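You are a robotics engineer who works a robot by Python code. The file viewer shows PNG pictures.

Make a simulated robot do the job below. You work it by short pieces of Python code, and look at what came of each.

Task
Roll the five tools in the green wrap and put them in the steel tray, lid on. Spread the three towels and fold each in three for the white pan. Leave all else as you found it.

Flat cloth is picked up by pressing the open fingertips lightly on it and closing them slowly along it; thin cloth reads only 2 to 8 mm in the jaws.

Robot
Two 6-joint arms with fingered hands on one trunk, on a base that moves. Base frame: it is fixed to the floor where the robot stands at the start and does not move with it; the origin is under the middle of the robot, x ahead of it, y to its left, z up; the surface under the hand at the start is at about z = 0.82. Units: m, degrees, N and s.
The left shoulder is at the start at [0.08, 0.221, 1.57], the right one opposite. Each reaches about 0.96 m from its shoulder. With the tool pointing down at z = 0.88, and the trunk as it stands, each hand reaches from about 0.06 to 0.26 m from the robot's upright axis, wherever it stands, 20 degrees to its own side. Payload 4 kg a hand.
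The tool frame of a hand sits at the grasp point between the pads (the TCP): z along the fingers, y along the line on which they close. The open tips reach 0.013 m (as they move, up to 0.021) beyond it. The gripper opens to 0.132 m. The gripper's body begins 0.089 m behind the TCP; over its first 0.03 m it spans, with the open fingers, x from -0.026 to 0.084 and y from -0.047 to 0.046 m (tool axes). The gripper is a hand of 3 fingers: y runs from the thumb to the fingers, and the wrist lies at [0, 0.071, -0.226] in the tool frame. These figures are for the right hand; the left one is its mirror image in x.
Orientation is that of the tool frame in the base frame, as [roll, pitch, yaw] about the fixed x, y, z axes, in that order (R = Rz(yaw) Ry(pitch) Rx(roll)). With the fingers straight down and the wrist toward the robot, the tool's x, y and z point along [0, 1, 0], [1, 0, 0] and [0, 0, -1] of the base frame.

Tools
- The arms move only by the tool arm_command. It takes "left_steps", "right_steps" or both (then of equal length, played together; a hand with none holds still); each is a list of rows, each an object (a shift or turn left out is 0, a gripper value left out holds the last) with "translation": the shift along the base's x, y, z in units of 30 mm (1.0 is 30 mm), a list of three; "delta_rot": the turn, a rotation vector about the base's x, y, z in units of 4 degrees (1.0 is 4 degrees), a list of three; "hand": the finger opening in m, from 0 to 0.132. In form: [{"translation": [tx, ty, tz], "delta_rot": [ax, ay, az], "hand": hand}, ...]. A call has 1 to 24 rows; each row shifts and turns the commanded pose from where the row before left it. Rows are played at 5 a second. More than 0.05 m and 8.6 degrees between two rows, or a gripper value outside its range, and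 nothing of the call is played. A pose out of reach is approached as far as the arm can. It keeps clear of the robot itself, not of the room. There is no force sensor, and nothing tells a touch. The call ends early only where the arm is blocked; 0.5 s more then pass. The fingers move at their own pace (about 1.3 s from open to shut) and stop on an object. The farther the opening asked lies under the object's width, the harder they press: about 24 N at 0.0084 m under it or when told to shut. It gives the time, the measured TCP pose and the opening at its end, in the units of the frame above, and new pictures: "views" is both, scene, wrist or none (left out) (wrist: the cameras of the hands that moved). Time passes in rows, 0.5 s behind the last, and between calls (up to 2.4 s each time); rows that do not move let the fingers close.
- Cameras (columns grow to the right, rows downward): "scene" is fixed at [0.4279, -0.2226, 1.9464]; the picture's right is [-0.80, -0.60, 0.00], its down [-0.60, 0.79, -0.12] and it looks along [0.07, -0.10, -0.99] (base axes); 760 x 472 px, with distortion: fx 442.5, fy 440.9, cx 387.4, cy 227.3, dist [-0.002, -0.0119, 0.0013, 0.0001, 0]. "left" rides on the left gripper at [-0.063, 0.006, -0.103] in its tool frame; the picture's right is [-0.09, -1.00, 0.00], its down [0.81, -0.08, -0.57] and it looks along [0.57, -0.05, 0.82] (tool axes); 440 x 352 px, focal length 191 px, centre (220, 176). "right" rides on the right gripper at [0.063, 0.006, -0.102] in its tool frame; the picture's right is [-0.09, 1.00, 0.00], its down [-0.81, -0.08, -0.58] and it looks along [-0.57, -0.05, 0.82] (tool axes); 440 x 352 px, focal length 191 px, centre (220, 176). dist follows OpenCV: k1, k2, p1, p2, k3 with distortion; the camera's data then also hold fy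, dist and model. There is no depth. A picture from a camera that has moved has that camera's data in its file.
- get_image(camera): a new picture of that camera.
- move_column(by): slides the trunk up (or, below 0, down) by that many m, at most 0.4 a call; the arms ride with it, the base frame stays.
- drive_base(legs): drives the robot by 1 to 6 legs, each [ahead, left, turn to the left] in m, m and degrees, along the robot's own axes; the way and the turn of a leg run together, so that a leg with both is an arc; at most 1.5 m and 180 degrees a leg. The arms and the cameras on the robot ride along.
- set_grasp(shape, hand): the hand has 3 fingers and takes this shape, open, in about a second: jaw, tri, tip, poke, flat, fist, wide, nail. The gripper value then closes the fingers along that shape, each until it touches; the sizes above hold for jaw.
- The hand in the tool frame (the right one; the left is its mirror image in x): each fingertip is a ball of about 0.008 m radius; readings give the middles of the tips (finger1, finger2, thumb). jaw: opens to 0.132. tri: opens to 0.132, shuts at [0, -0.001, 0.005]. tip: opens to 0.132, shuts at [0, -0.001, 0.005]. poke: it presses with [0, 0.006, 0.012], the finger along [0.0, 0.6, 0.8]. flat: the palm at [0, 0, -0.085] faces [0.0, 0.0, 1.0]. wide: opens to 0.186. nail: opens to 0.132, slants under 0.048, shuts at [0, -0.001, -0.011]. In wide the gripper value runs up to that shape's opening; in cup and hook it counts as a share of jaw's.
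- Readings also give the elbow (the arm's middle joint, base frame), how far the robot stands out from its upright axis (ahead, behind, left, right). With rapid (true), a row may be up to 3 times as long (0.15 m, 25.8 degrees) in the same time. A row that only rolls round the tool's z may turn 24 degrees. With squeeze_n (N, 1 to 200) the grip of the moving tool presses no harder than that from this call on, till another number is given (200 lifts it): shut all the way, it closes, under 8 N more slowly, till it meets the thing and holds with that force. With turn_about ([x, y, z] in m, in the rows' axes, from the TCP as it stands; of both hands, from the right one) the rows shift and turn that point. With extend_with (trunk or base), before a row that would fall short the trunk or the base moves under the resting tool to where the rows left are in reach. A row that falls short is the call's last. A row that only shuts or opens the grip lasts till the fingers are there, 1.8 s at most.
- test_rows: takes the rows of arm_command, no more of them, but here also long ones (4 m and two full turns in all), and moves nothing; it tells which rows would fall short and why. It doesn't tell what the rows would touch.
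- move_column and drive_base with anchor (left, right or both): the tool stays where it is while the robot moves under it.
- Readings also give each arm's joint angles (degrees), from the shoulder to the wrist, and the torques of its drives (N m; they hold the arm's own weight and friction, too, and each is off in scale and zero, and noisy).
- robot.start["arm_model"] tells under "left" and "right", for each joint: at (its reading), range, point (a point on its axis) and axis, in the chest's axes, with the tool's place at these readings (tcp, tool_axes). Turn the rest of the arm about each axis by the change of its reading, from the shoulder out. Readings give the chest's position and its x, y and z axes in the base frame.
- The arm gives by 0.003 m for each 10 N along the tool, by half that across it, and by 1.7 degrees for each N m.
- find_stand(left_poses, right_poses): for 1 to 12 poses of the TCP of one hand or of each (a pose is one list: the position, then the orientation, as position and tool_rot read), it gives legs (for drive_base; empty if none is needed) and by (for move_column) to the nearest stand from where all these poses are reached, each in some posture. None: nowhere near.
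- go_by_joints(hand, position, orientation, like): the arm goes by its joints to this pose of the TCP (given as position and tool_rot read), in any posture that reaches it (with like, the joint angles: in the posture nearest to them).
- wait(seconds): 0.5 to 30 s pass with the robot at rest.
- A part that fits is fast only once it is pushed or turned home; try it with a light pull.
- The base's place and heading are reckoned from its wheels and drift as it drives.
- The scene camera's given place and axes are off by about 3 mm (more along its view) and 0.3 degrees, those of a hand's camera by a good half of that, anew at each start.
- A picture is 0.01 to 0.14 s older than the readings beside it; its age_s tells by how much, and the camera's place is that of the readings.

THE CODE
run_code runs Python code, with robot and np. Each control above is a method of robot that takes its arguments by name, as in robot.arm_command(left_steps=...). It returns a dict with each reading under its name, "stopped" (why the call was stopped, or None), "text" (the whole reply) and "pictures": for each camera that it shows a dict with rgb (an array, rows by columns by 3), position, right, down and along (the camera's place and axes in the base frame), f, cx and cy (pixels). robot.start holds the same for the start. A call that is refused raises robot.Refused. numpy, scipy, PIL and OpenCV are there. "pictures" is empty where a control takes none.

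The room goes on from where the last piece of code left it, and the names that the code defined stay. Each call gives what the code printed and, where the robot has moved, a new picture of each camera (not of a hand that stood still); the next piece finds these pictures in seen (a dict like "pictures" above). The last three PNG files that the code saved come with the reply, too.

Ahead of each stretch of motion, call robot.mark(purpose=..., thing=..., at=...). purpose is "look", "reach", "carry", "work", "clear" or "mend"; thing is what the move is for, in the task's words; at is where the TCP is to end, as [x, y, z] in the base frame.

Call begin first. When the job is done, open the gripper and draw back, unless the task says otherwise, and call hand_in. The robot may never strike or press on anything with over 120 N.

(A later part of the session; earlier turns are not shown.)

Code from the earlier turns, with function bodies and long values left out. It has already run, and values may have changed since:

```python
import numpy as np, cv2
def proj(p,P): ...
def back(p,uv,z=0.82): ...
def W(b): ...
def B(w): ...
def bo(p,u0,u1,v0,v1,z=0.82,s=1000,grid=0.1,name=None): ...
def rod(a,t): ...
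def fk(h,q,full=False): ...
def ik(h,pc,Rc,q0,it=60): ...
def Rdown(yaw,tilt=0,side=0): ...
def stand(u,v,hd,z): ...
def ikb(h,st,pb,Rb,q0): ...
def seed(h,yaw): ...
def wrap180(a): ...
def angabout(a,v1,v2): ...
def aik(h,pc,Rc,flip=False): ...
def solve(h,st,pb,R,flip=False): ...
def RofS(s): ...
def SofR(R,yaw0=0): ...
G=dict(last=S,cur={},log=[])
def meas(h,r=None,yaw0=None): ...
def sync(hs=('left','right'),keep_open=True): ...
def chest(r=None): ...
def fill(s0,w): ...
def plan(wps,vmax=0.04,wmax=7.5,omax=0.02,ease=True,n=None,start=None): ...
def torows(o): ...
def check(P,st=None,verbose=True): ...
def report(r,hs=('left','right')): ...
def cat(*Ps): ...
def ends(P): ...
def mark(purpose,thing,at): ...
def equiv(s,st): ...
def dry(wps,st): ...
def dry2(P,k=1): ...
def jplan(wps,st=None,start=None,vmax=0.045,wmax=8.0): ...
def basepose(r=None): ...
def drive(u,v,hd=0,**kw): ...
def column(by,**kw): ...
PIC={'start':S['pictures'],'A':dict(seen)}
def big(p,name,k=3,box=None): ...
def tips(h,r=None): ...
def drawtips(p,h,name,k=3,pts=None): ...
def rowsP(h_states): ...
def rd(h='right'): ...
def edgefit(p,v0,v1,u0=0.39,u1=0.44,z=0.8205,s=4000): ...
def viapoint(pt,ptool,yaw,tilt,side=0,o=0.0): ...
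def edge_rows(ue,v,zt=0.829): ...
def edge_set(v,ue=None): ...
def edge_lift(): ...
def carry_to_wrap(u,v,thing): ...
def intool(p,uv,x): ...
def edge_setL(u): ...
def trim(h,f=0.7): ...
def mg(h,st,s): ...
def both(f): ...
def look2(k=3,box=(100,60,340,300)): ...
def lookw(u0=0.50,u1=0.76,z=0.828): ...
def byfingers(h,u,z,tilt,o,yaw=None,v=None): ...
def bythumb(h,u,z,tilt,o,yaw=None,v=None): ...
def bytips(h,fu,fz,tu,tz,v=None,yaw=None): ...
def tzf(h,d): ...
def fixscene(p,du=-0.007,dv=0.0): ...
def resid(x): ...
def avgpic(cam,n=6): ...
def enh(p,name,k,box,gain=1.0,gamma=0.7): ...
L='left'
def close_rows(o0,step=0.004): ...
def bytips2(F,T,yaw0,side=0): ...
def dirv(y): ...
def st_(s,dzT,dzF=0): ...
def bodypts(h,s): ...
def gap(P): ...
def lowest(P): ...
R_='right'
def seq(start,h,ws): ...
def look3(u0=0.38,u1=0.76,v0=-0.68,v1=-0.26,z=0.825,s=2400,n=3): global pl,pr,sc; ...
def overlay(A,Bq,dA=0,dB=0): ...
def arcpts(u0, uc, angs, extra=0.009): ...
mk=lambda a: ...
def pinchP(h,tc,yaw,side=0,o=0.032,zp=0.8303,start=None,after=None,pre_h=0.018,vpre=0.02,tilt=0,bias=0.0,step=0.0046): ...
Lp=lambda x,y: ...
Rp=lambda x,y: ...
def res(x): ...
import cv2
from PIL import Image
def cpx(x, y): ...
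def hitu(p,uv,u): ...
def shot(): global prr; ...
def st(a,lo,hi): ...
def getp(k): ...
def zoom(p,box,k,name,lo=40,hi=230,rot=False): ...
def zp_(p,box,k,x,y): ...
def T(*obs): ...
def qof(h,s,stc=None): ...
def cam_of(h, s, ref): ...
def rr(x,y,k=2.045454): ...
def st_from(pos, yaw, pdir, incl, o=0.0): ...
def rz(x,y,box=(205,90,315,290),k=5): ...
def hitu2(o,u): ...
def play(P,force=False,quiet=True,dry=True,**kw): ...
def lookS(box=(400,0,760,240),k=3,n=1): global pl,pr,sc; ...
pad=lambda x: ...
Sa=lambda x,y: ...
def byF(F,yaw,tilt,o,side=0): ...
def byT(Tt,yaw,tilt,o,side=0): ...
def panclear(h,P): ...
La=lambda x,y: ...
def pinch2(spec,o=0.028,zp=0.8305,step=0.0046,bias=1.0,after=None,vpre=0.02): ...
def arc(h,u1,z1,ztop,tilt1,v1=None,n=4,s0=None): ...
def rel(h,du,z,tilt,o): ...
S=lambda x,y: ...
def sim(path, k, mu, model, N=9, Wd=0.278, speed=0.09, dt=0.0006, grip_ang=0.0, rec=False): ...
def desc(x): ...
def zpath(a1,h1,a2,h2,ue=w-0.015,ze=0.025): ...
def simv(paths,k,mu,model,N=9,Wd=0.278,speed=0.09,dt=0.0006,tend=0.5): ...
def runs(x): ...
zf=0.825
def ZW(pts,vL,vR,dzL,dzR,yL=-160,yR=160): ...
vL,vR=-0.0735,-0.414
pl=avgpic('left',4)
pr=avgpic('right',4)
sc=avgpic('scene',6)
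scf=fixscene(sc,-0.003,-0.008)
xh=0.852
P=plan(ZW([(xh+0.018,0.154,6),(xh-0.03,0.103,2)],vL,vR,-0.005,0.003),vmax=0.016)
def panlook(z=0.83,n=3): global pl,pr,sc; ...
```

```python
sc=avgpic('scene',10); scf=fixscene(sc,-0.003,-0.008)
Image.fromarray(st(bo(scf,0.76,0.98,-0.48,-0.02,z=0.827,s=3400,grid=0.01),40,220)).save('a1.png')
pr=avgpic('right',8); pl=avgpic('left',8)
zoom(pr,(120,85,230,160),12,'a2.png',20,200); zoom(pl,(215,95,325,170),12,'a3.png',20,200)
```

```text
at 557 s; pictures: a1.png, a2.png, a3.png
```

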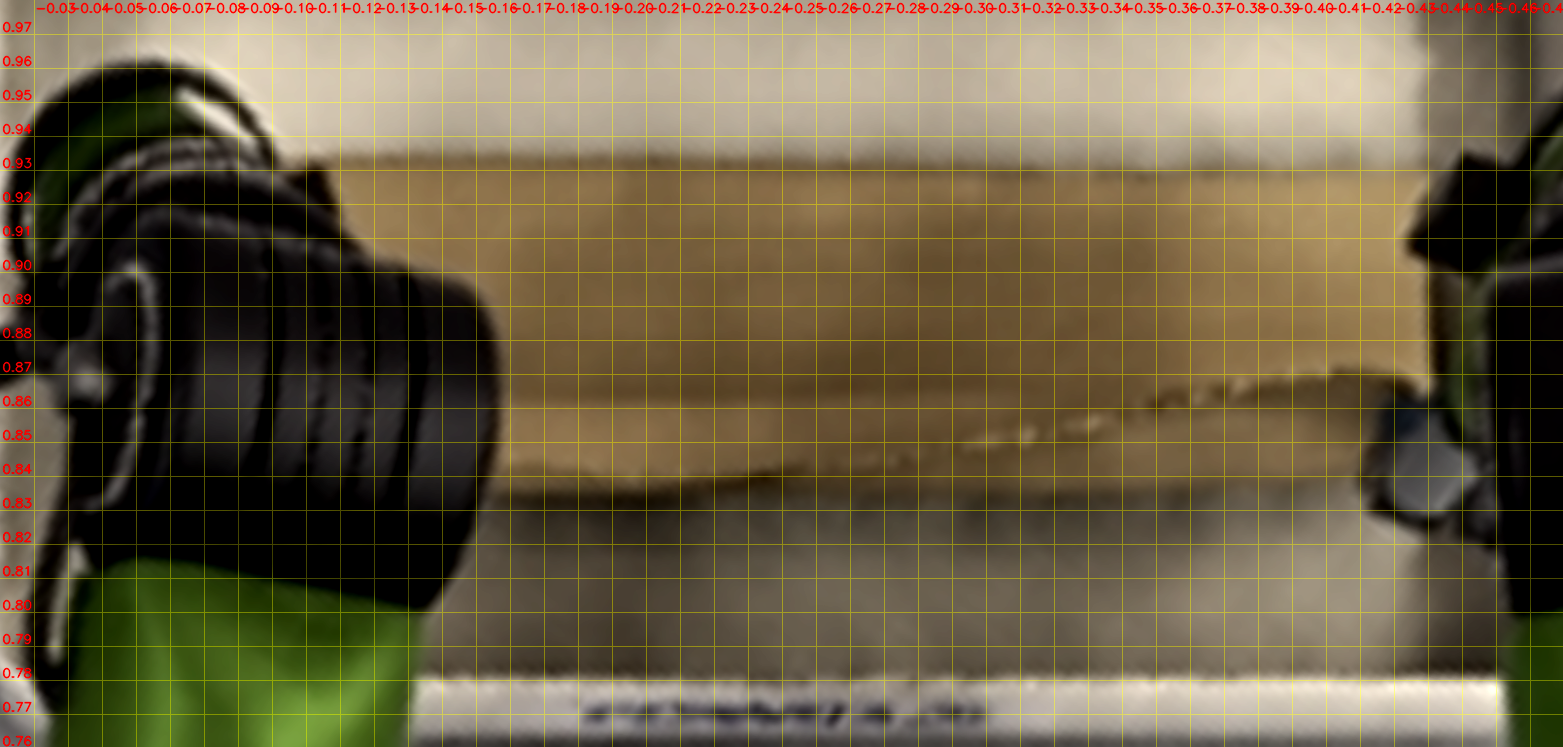

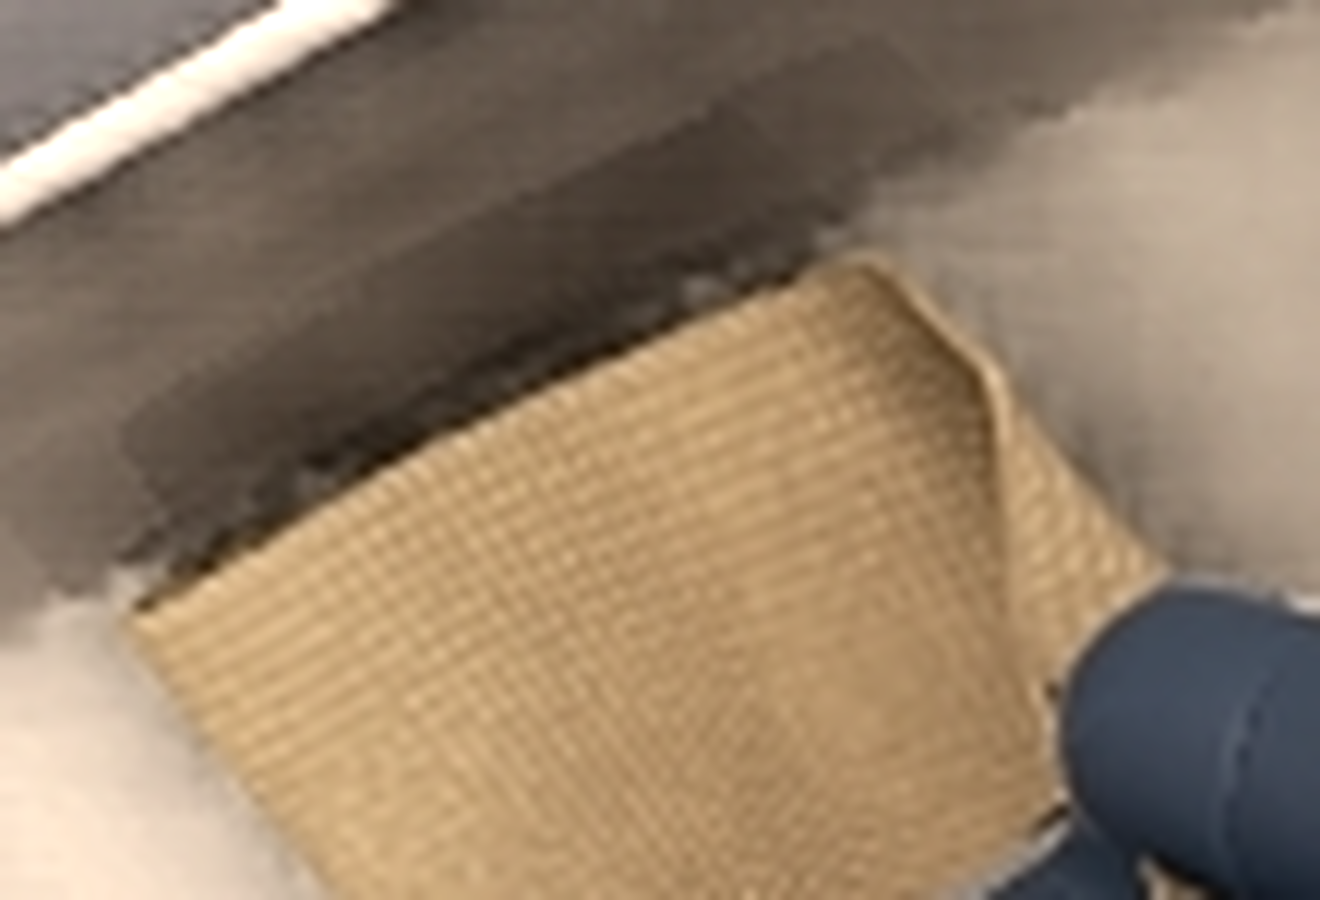

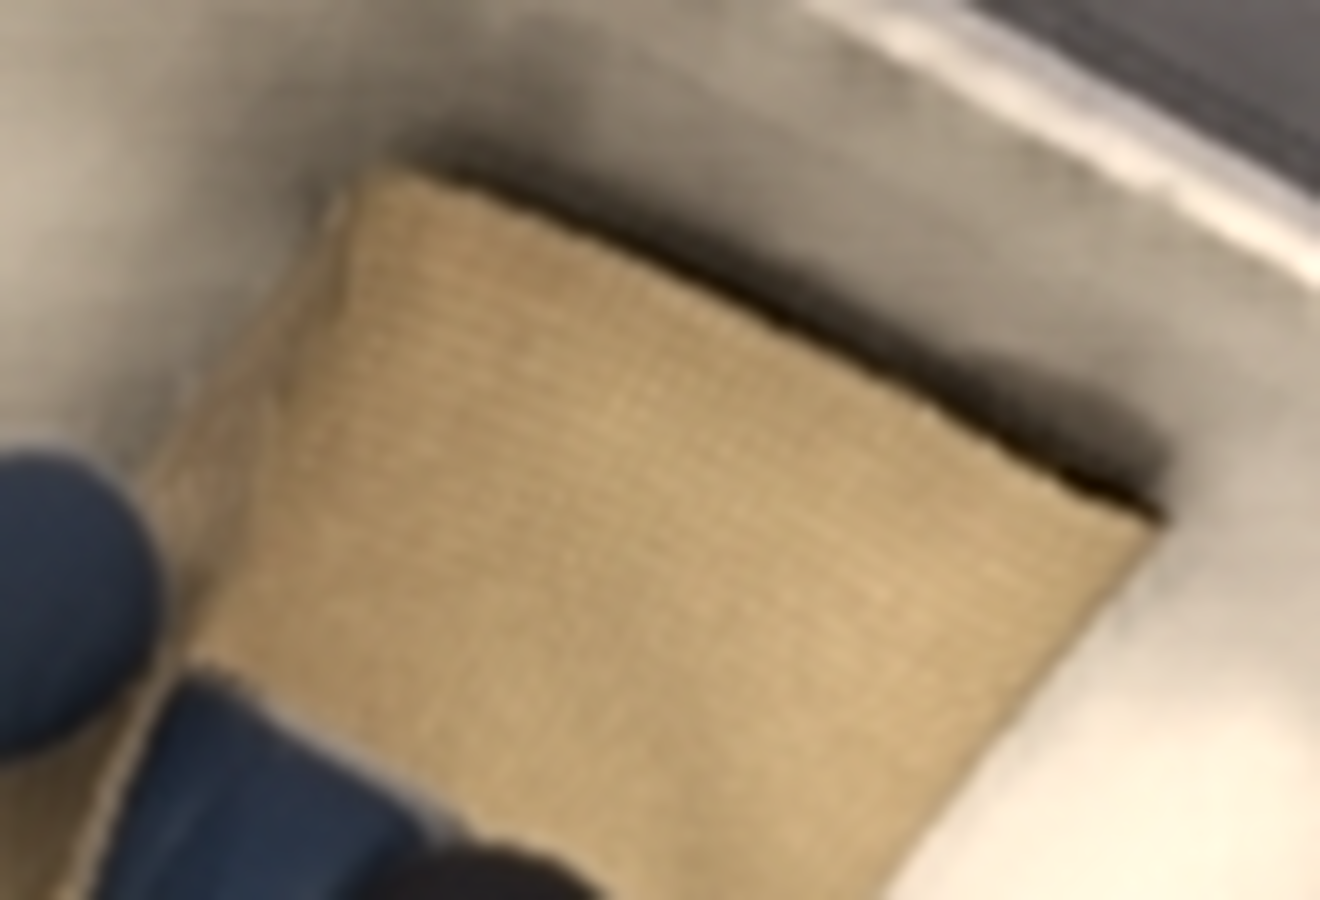

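```python
w_=ZW([(0.852,0.098,-4),(0.884,0.072,-9),(0.901,0.036,-12)],vL+0.002,vR-0.002,-0.005,0.001)
P=plan(w_,vmax=0.014); print(check(P))
mark('work','tan towel',[0.901,vR,zf+0.037])
play(P)
panlook(0.835)
```

```text
left rows 9 margin 22 at 4 max joint step 8 end q [-5, 39, 38, -15, -53, -148]
right rows 9 margin 21 at 4 max joint step 8 end q [-6, 40, 38, -14, -53, -149]
21.143242216545815
at 561 s; pictures: scene, right, left, lr.png, a.png, a2.png
```

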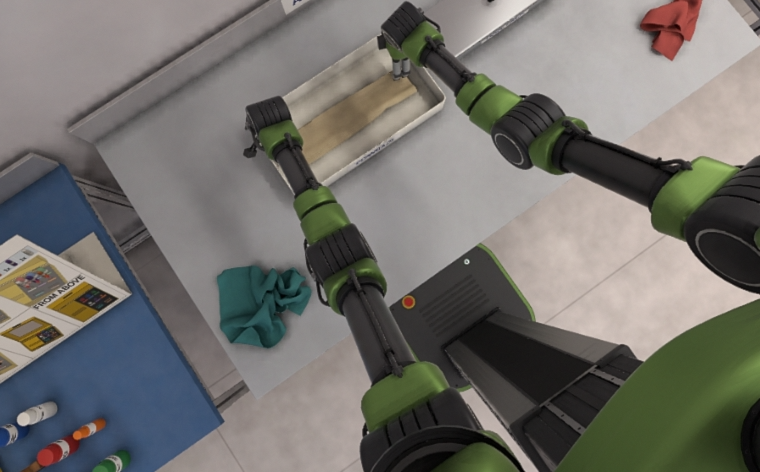

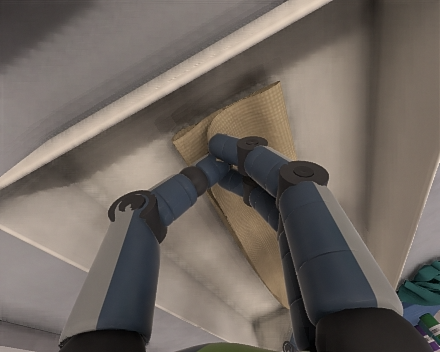

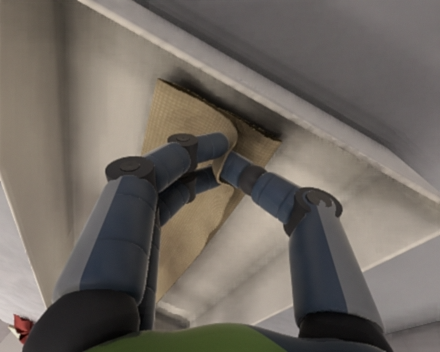

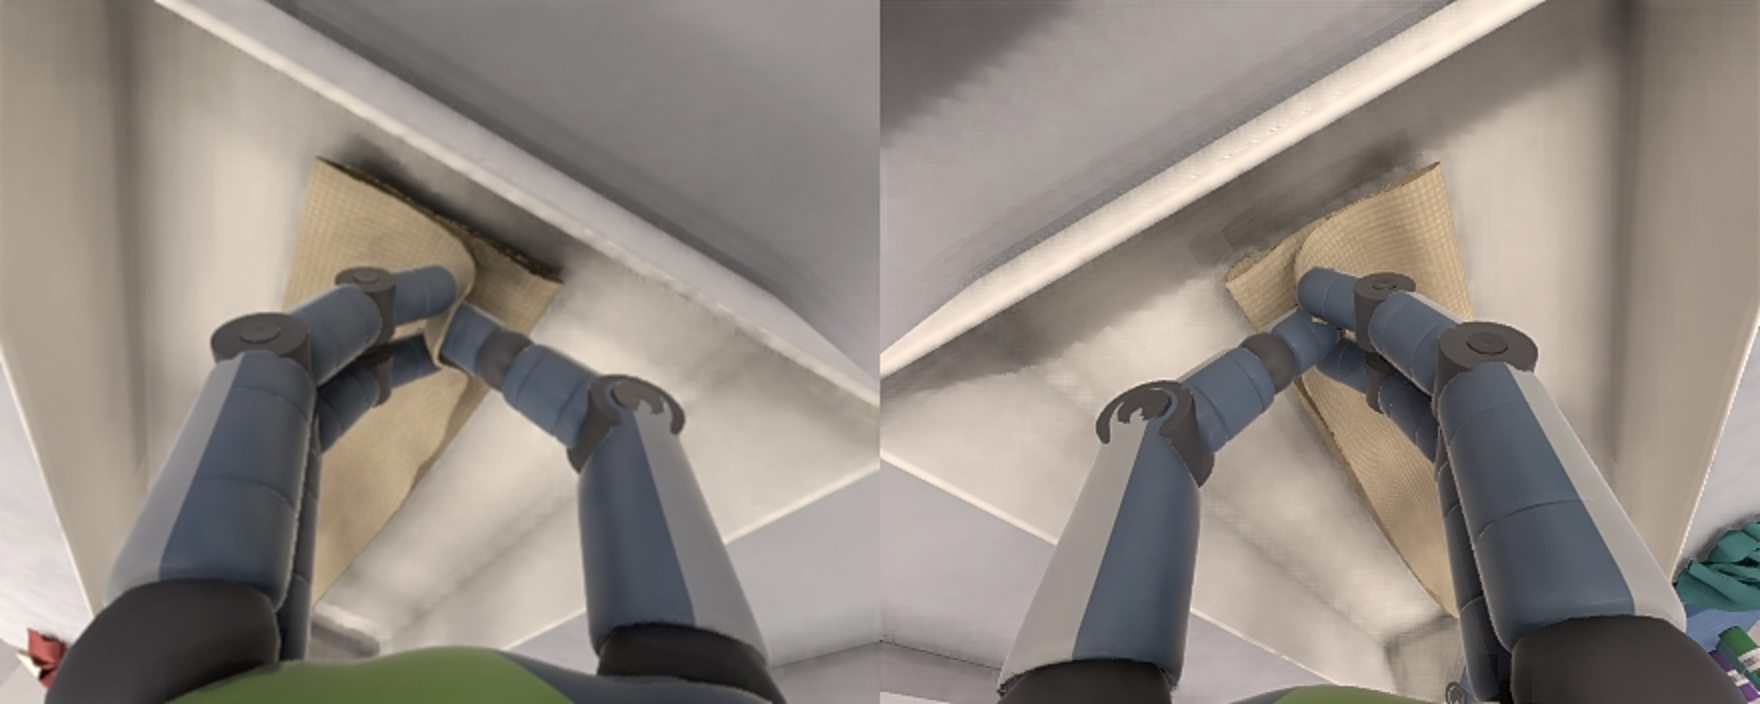

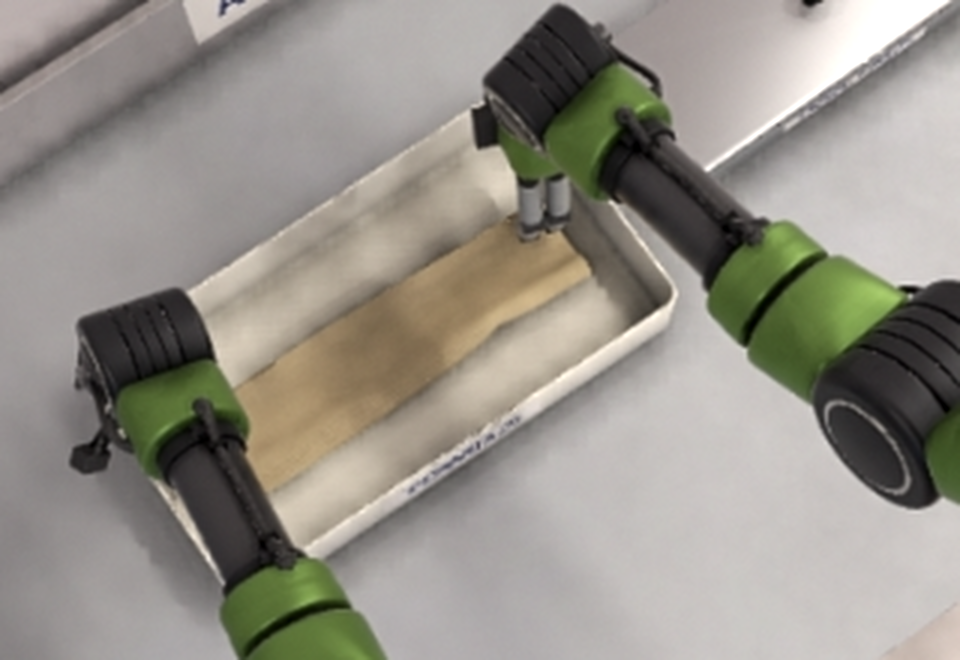

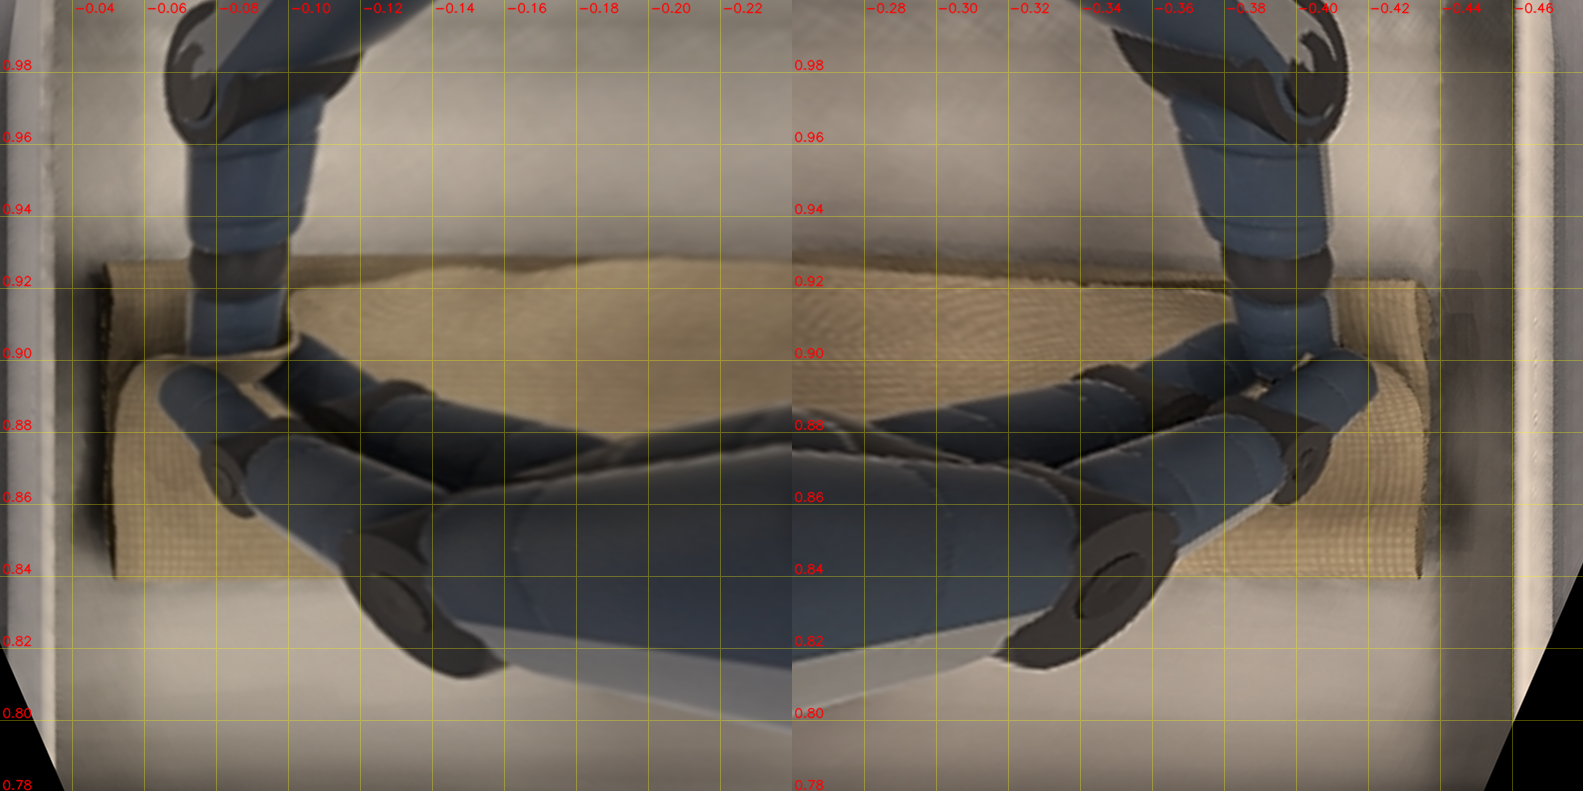

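```python
ws={h:[dict(u=G['cur'][h][0]+0.004,o=0.012,tilt=-10),dict(u=G['cur'][h][0]+0.014,o=0.026,tilt=-3,z=0.856),dict(u=G['cur'][h][0]+0.03,z=0.860,tilt=2),dict(u=G['cur'][h][0]+0.028,z=0.895,tilt=5),dict(u=0.80,z=0.975,tilt=8,o=0.04)] for h in(L,R_)}
P=plan(ws,vmax=[0.01,0.01,0.012,0.02,0.04],omax=0.012); print(check(P))
mark('clear','tan towel',[0.80,vR,0.975])
play(P)
panlook(0.833)
```

```text
left rows 11 margin 24 at 11 max joint step 12 end q [-11, 7, 103, -25, -69, -148]
right rows 11 margin 23 at 0 max joint step 12 end q [-12, 8, 103, -24, -69, -149]
23.11038594000621
at 564 s; pictures: scene, right, left, lr.png, a.png, a2.png
```

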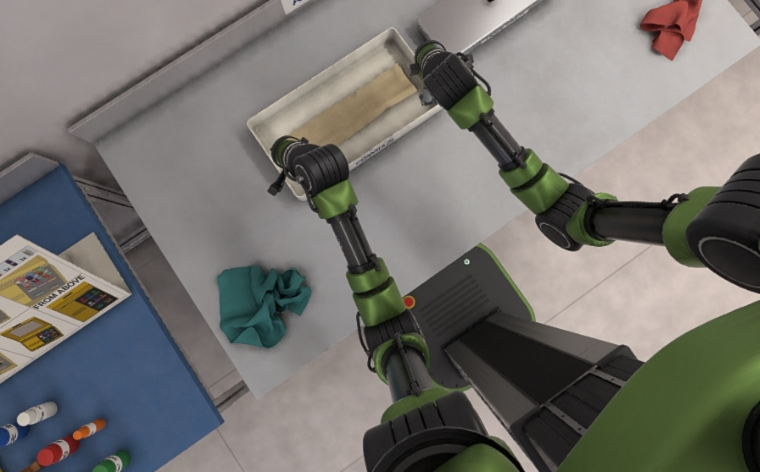

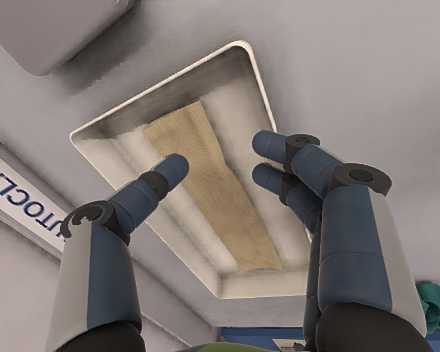

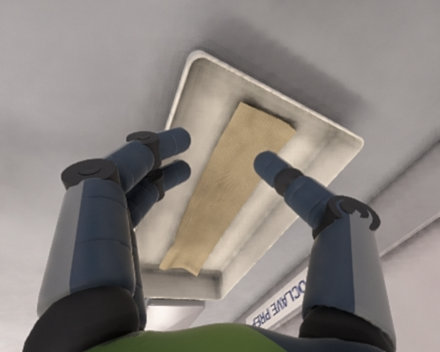

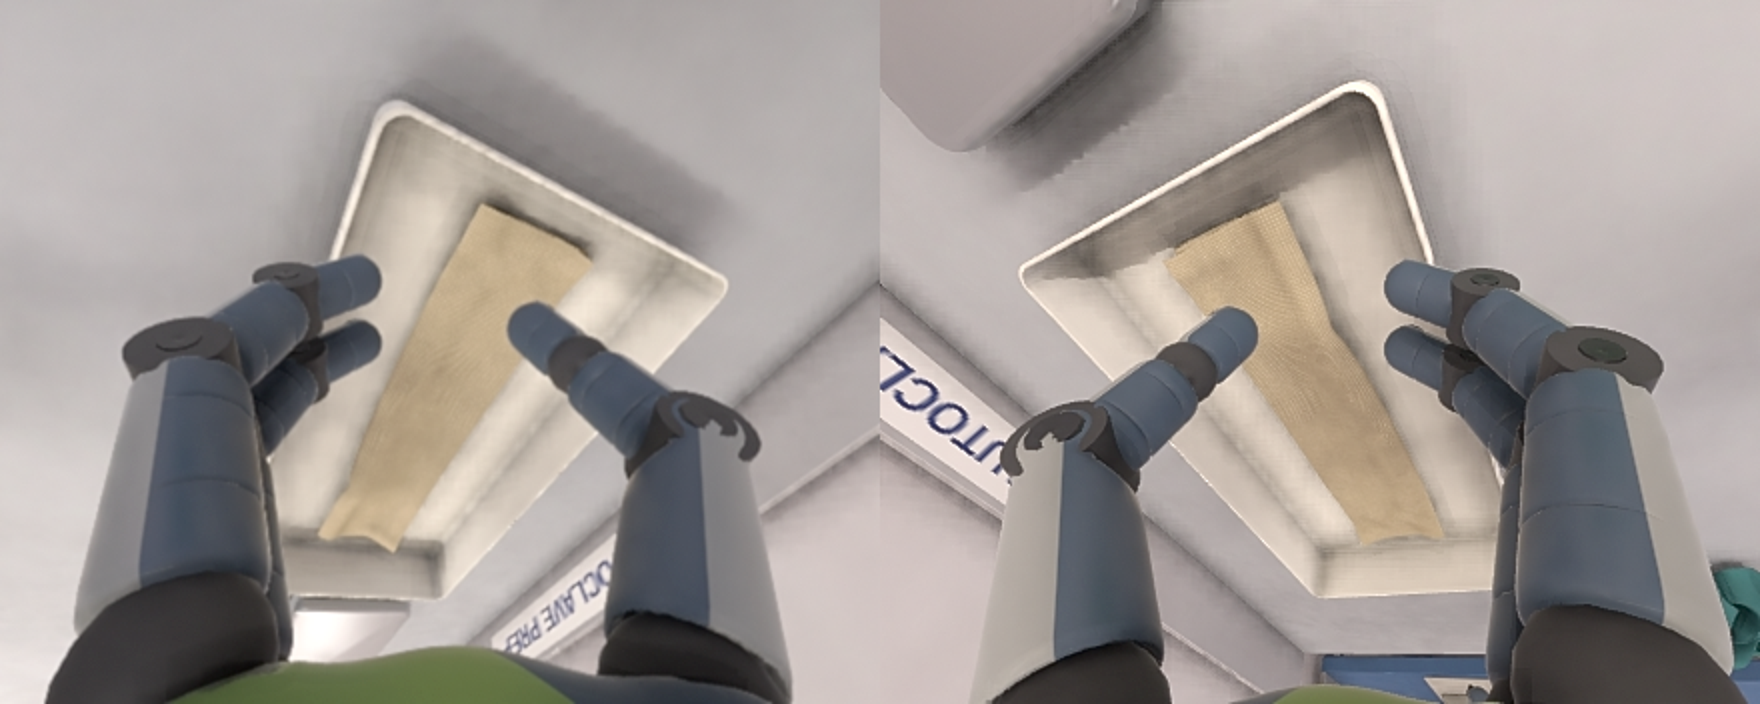

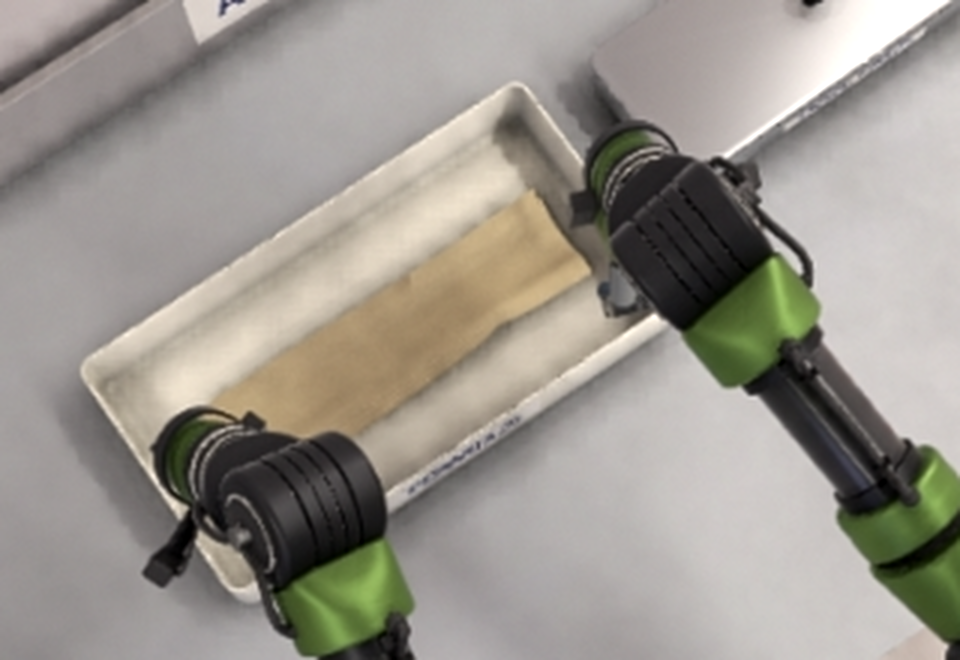

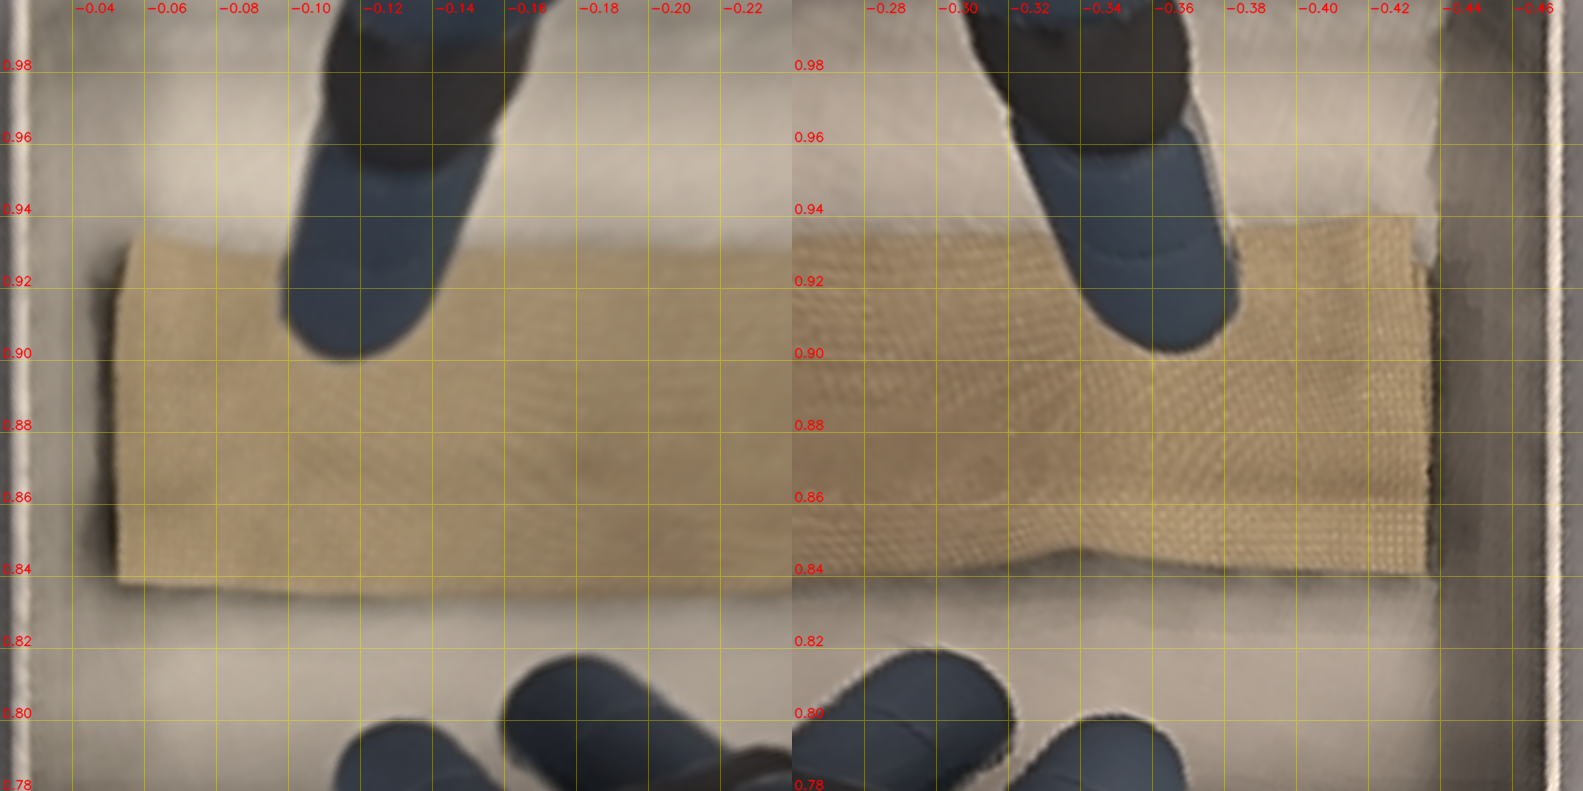

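```python
PIC['tanpan']=(pl,pr)
sc=avgpic('scene',20)
A=bo(fixscene(sc,-0.003,-0.008),0.47,0.76,0.05,0.35,z=0.835,s=3600,grid=0.05).astype(np.float32)
g=A[...,1]*0.6+A[...,2]*0.4
g=cv2.addWeighted(g,1.8,cv2.GaussianBlur(g,(0,0),14),-0.8,0)
Image.fromarray(np.clip((g-25)*2.3,0,255).astype(np.uint8)).save('a1.png')
```

```text
at 564 s; pictures: a1.png
```

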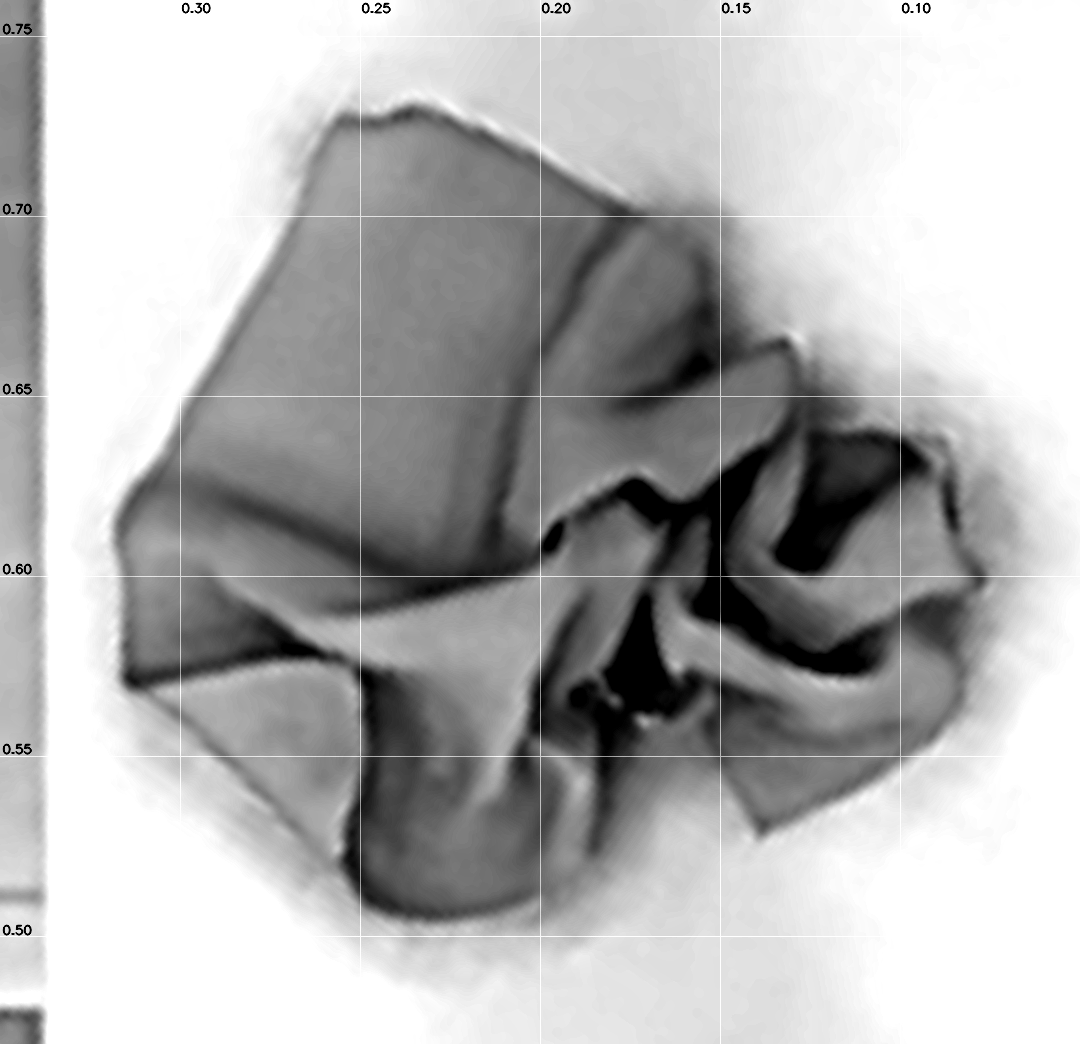

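```python
mark('reach','teal towel',[0.655,0.235,0.975])
drive(0.075,0.07,0)
print(G['cur'])
look3(0.42,0.80,-0.05,0.38,0.835,2400,5)
```

```text
base [0.072 0.061 0.491] stopped None t 566.9
{'left': array([   0.6521098 ,    0.24723146,    0.9763    , -158.89493909,    8.19998742,    0.10103294,    0.04      ]), 'right': array([  0.65889453,  -0.09726751,   0.9765    , 161.36289847,   7.89995156,  -0.20191628,   0.04      ])}
at 567 s; pictures: scene, right, left, lr.png, o0.png
```

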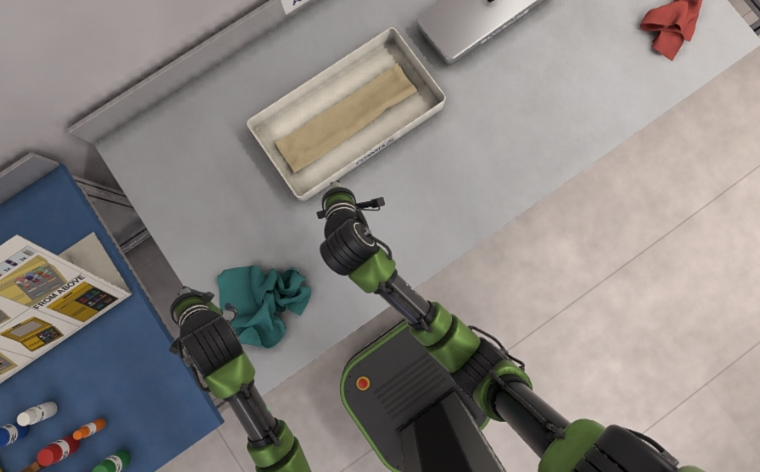

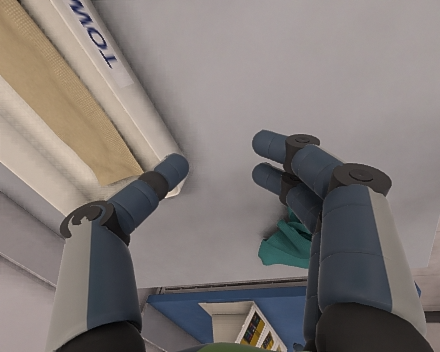

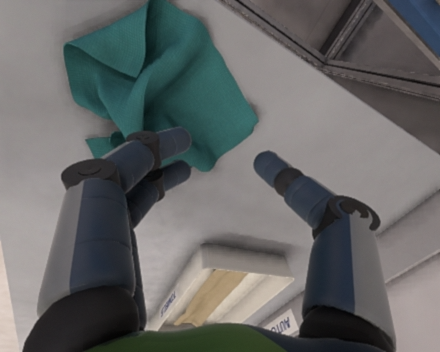

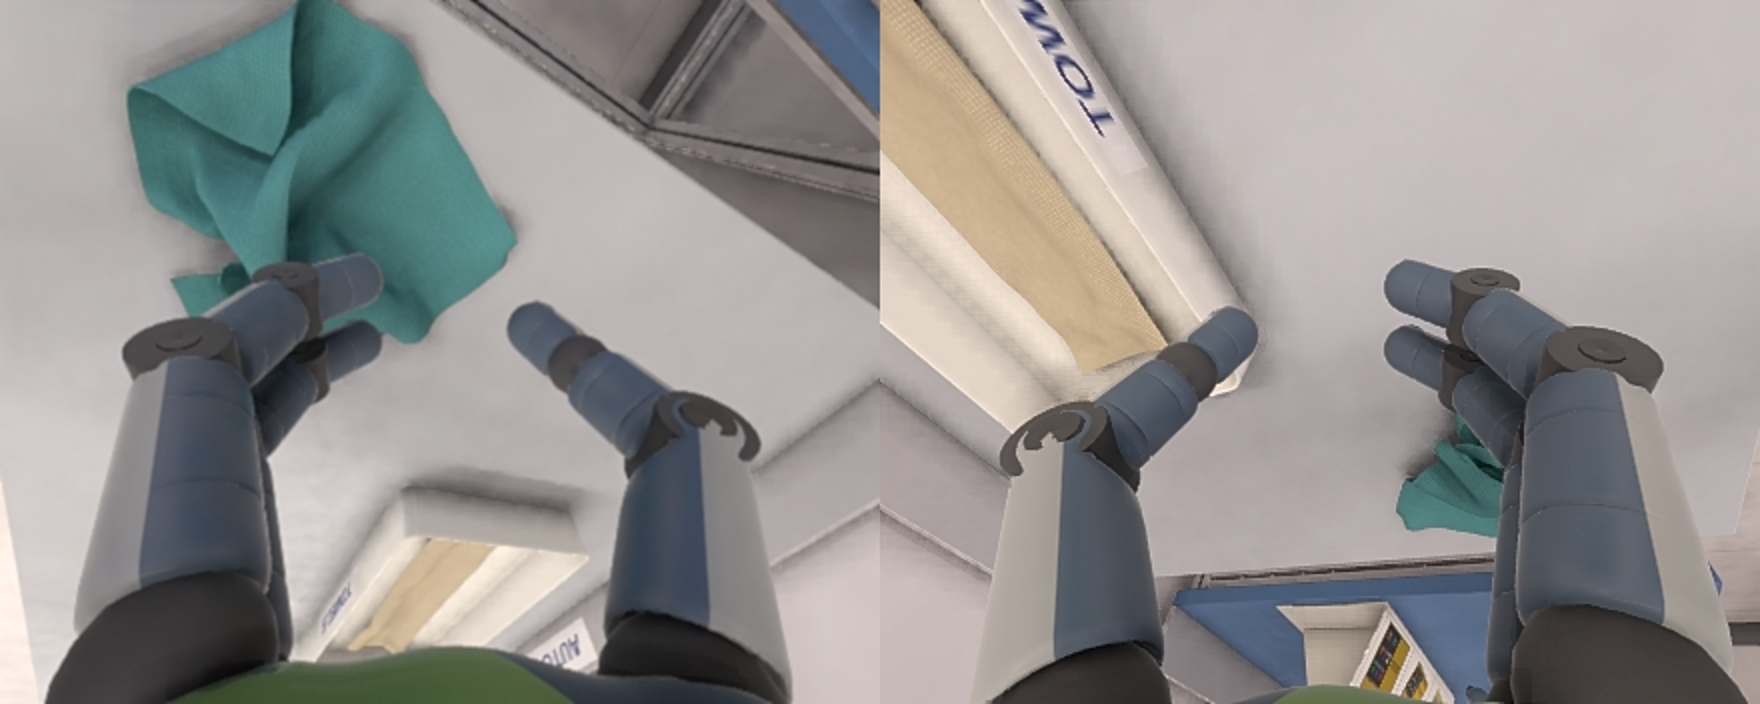

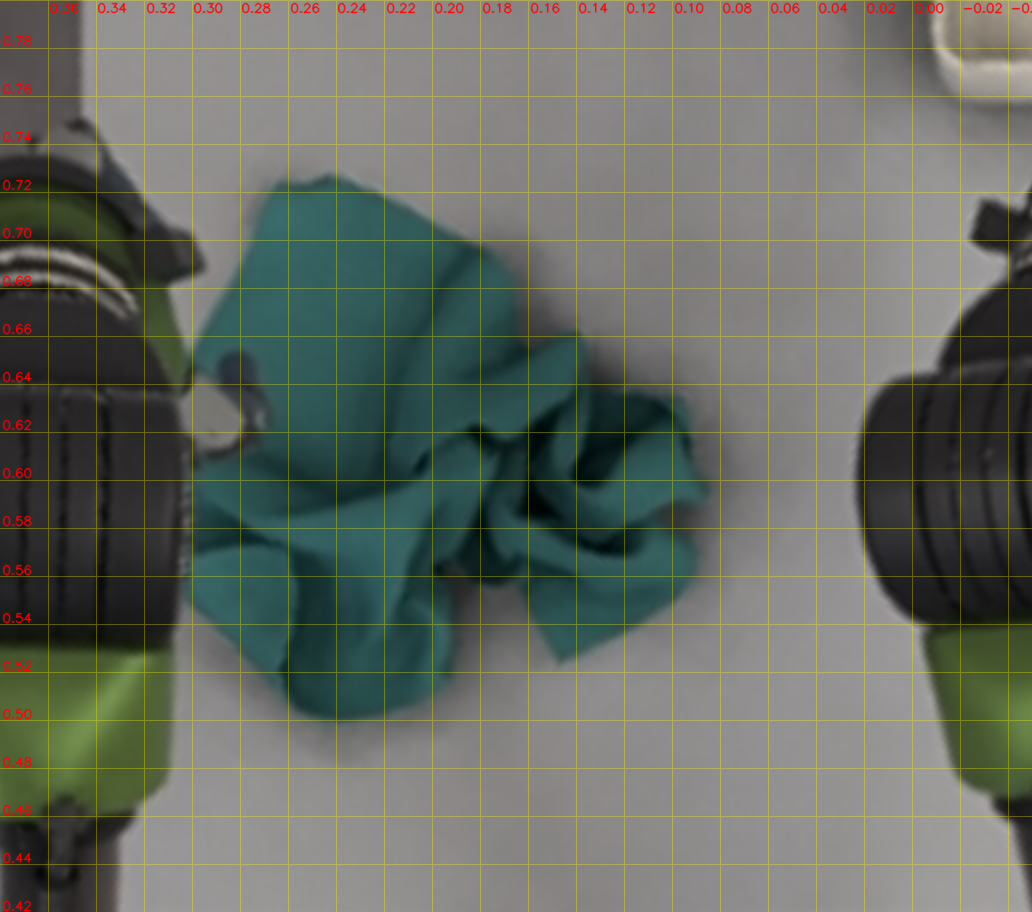

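```python
def Sg(u,v,z,p=None,du=-0.007,dv=0.0,du2=None,dv2=None):
    # a point read off a scene ortho (made with du,dv at height z) as a ray of the corrected scene camera
    p=p or sc; uv=proj(fixscene(p,du,dv),W([u,v,z])); return (fixscene(p,SD[0],SD[1]),uv)
print('table edge (left cam)',[np.round(B(back(*Lp(x,y),0.8205)),3) for x,y in((500,45),(700,187))],'front',np.round(B(back(*Lp(20,630),0.8205)),3),'C3',np.round(B(back(*Lp(172,279),0.823)),4))
print('pan rim corners: left cam',np.round(B(back(*Lp(403,535),0.883)),3),np.round(B(back(*Lp(588,557),0.883)),3),'right cam',np.round(B(back(*Rp(1236,396),0.883)),3))
SD=[-0.007,0.0]
print('scene C3',np.round(B(back(*Sg(0.524,0.147,0.835),0.823)),4))
zoom(pl,(50,0,280,180),6,'a1.png',10,150)
```

```text
table edge (left cam) [array([0.663, 0.341, 0.82 ]), array([0.832, 0.34 , 0.82 ])] front [ 0.416 -0.428  0.82 ] C3 [0.5295 0.1387 0.823 ]
pan rim corners: left cam [ 0.757 -0.018  0.883] [ 0.989 -0.015  0.883] right cam [ 0.777 -0.015  0.883]
scene C3 [0.5246 0.1494 0.823 ]
at 567 s; pictures: a1.png
```

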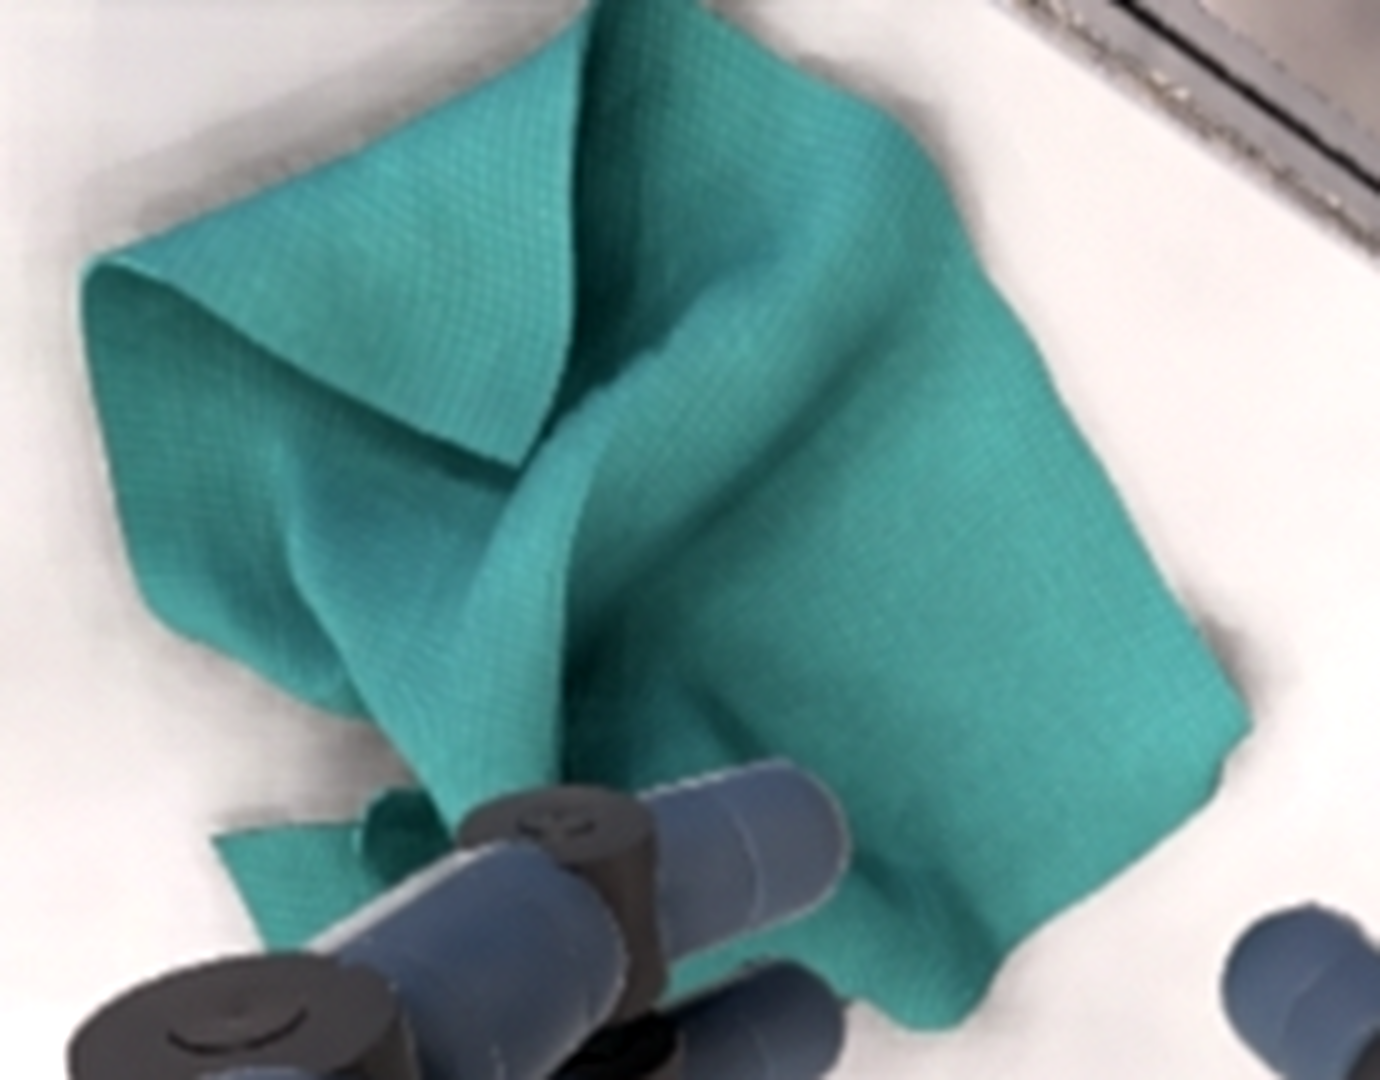

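```python
SD=[-0.003,-0.008]
La=lambda x,y:zp_(pl,(50,0),6,x,y)
print('tip',T(La(520,466),Sg(0.574,0.257,0.835)))
print('near fold',T(La(100,262),Sg(0.512,0.264,0.835)))
print('hem mid',T(La(570,330),Sg(0.573,0.282,0.835)),T(La(300,370),Sg(0.543,0.256,0.835)))
print('C3',T(La(213,835),Sg(0.524,0.147,0.835)),'C3 hem',T(La(360,825),Sg(0.55,0.161,0.835)))
print('ridge',T(La(290,545),Sg(0.538,0.228,0.835)),T(La(600,425),Sg(0.586,0.262,0.835)))
print('C1',T(La(1250,722),Sg(0.724,0.265,0.835)))
```

```text
tip (array([0.5755, 0.2449, 0.8503]), array([0.0012, 0.0012]))
near fold (array([0.5157, 0.2489, 0.8564]), array([0.0007, 0.0007]))
hem mid (array([0.5762, 0.2687, 0.8503]), array([0.0007, 0.0007])) (array([0.5438, 0.2441, 0.8528]), array([0.0025, 0.0025]))
C3 (array([0.5289, 0.1408, 0.8253]), array([0.0005, 0.0005])) C3 hem (array([0.5555, 0.1548, 0.8253]), array([0.0008, 0.0008]))
ridge (array([0.5417, 0.2163, 0.8474]), array([0.0005, 0.0005])) (array([0.5865, 0.2539, 0.8397]), array([0.0033, 0.0033]))
C1 (array([0.7274, 0.2572, 0.8317]), array([0.0015, 0.0015]))
at 567 s; pictures: none, as the robot has not moved
```

```python
P=plan({R_:[[0.60,0.03,0.94,138,6,-3,0.034],[0.548,0.12,0.878,116,0,-2,0.028]],L:[[0.63,0.31,0.96,-157,4,12,0.036],[0.61,0.35,0.945,-155,0,22,0.034]]},vmax=0.04)
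print(check(P),gap(P))
mark('reach','teal towel',[0.548,0.12,0.878])
play(P)
pr=avgpic('right',5)
zoom(pr,(130,50,330,220),6,'a1.png',10,150,rot=True)
Image.fromarray(st(bo(pr,0.50,0.62,0.06,0.20,z=0.824,s=7000,grid=0.01),10,160)).save('a2.png')
```

```text
right rows 8 margin 14 at 8 max joint step 11 end q [-42, 17, 75, -39, -101, -77]
left rows 8 margin 7 at 8 max joint step 5 end q [16, 1, 105, 12, -63, -165]
7.100275707632079 (np.float64(0.102), 7)
at 569 s; pictures: scene, right, left, a1.png, a2.png
```

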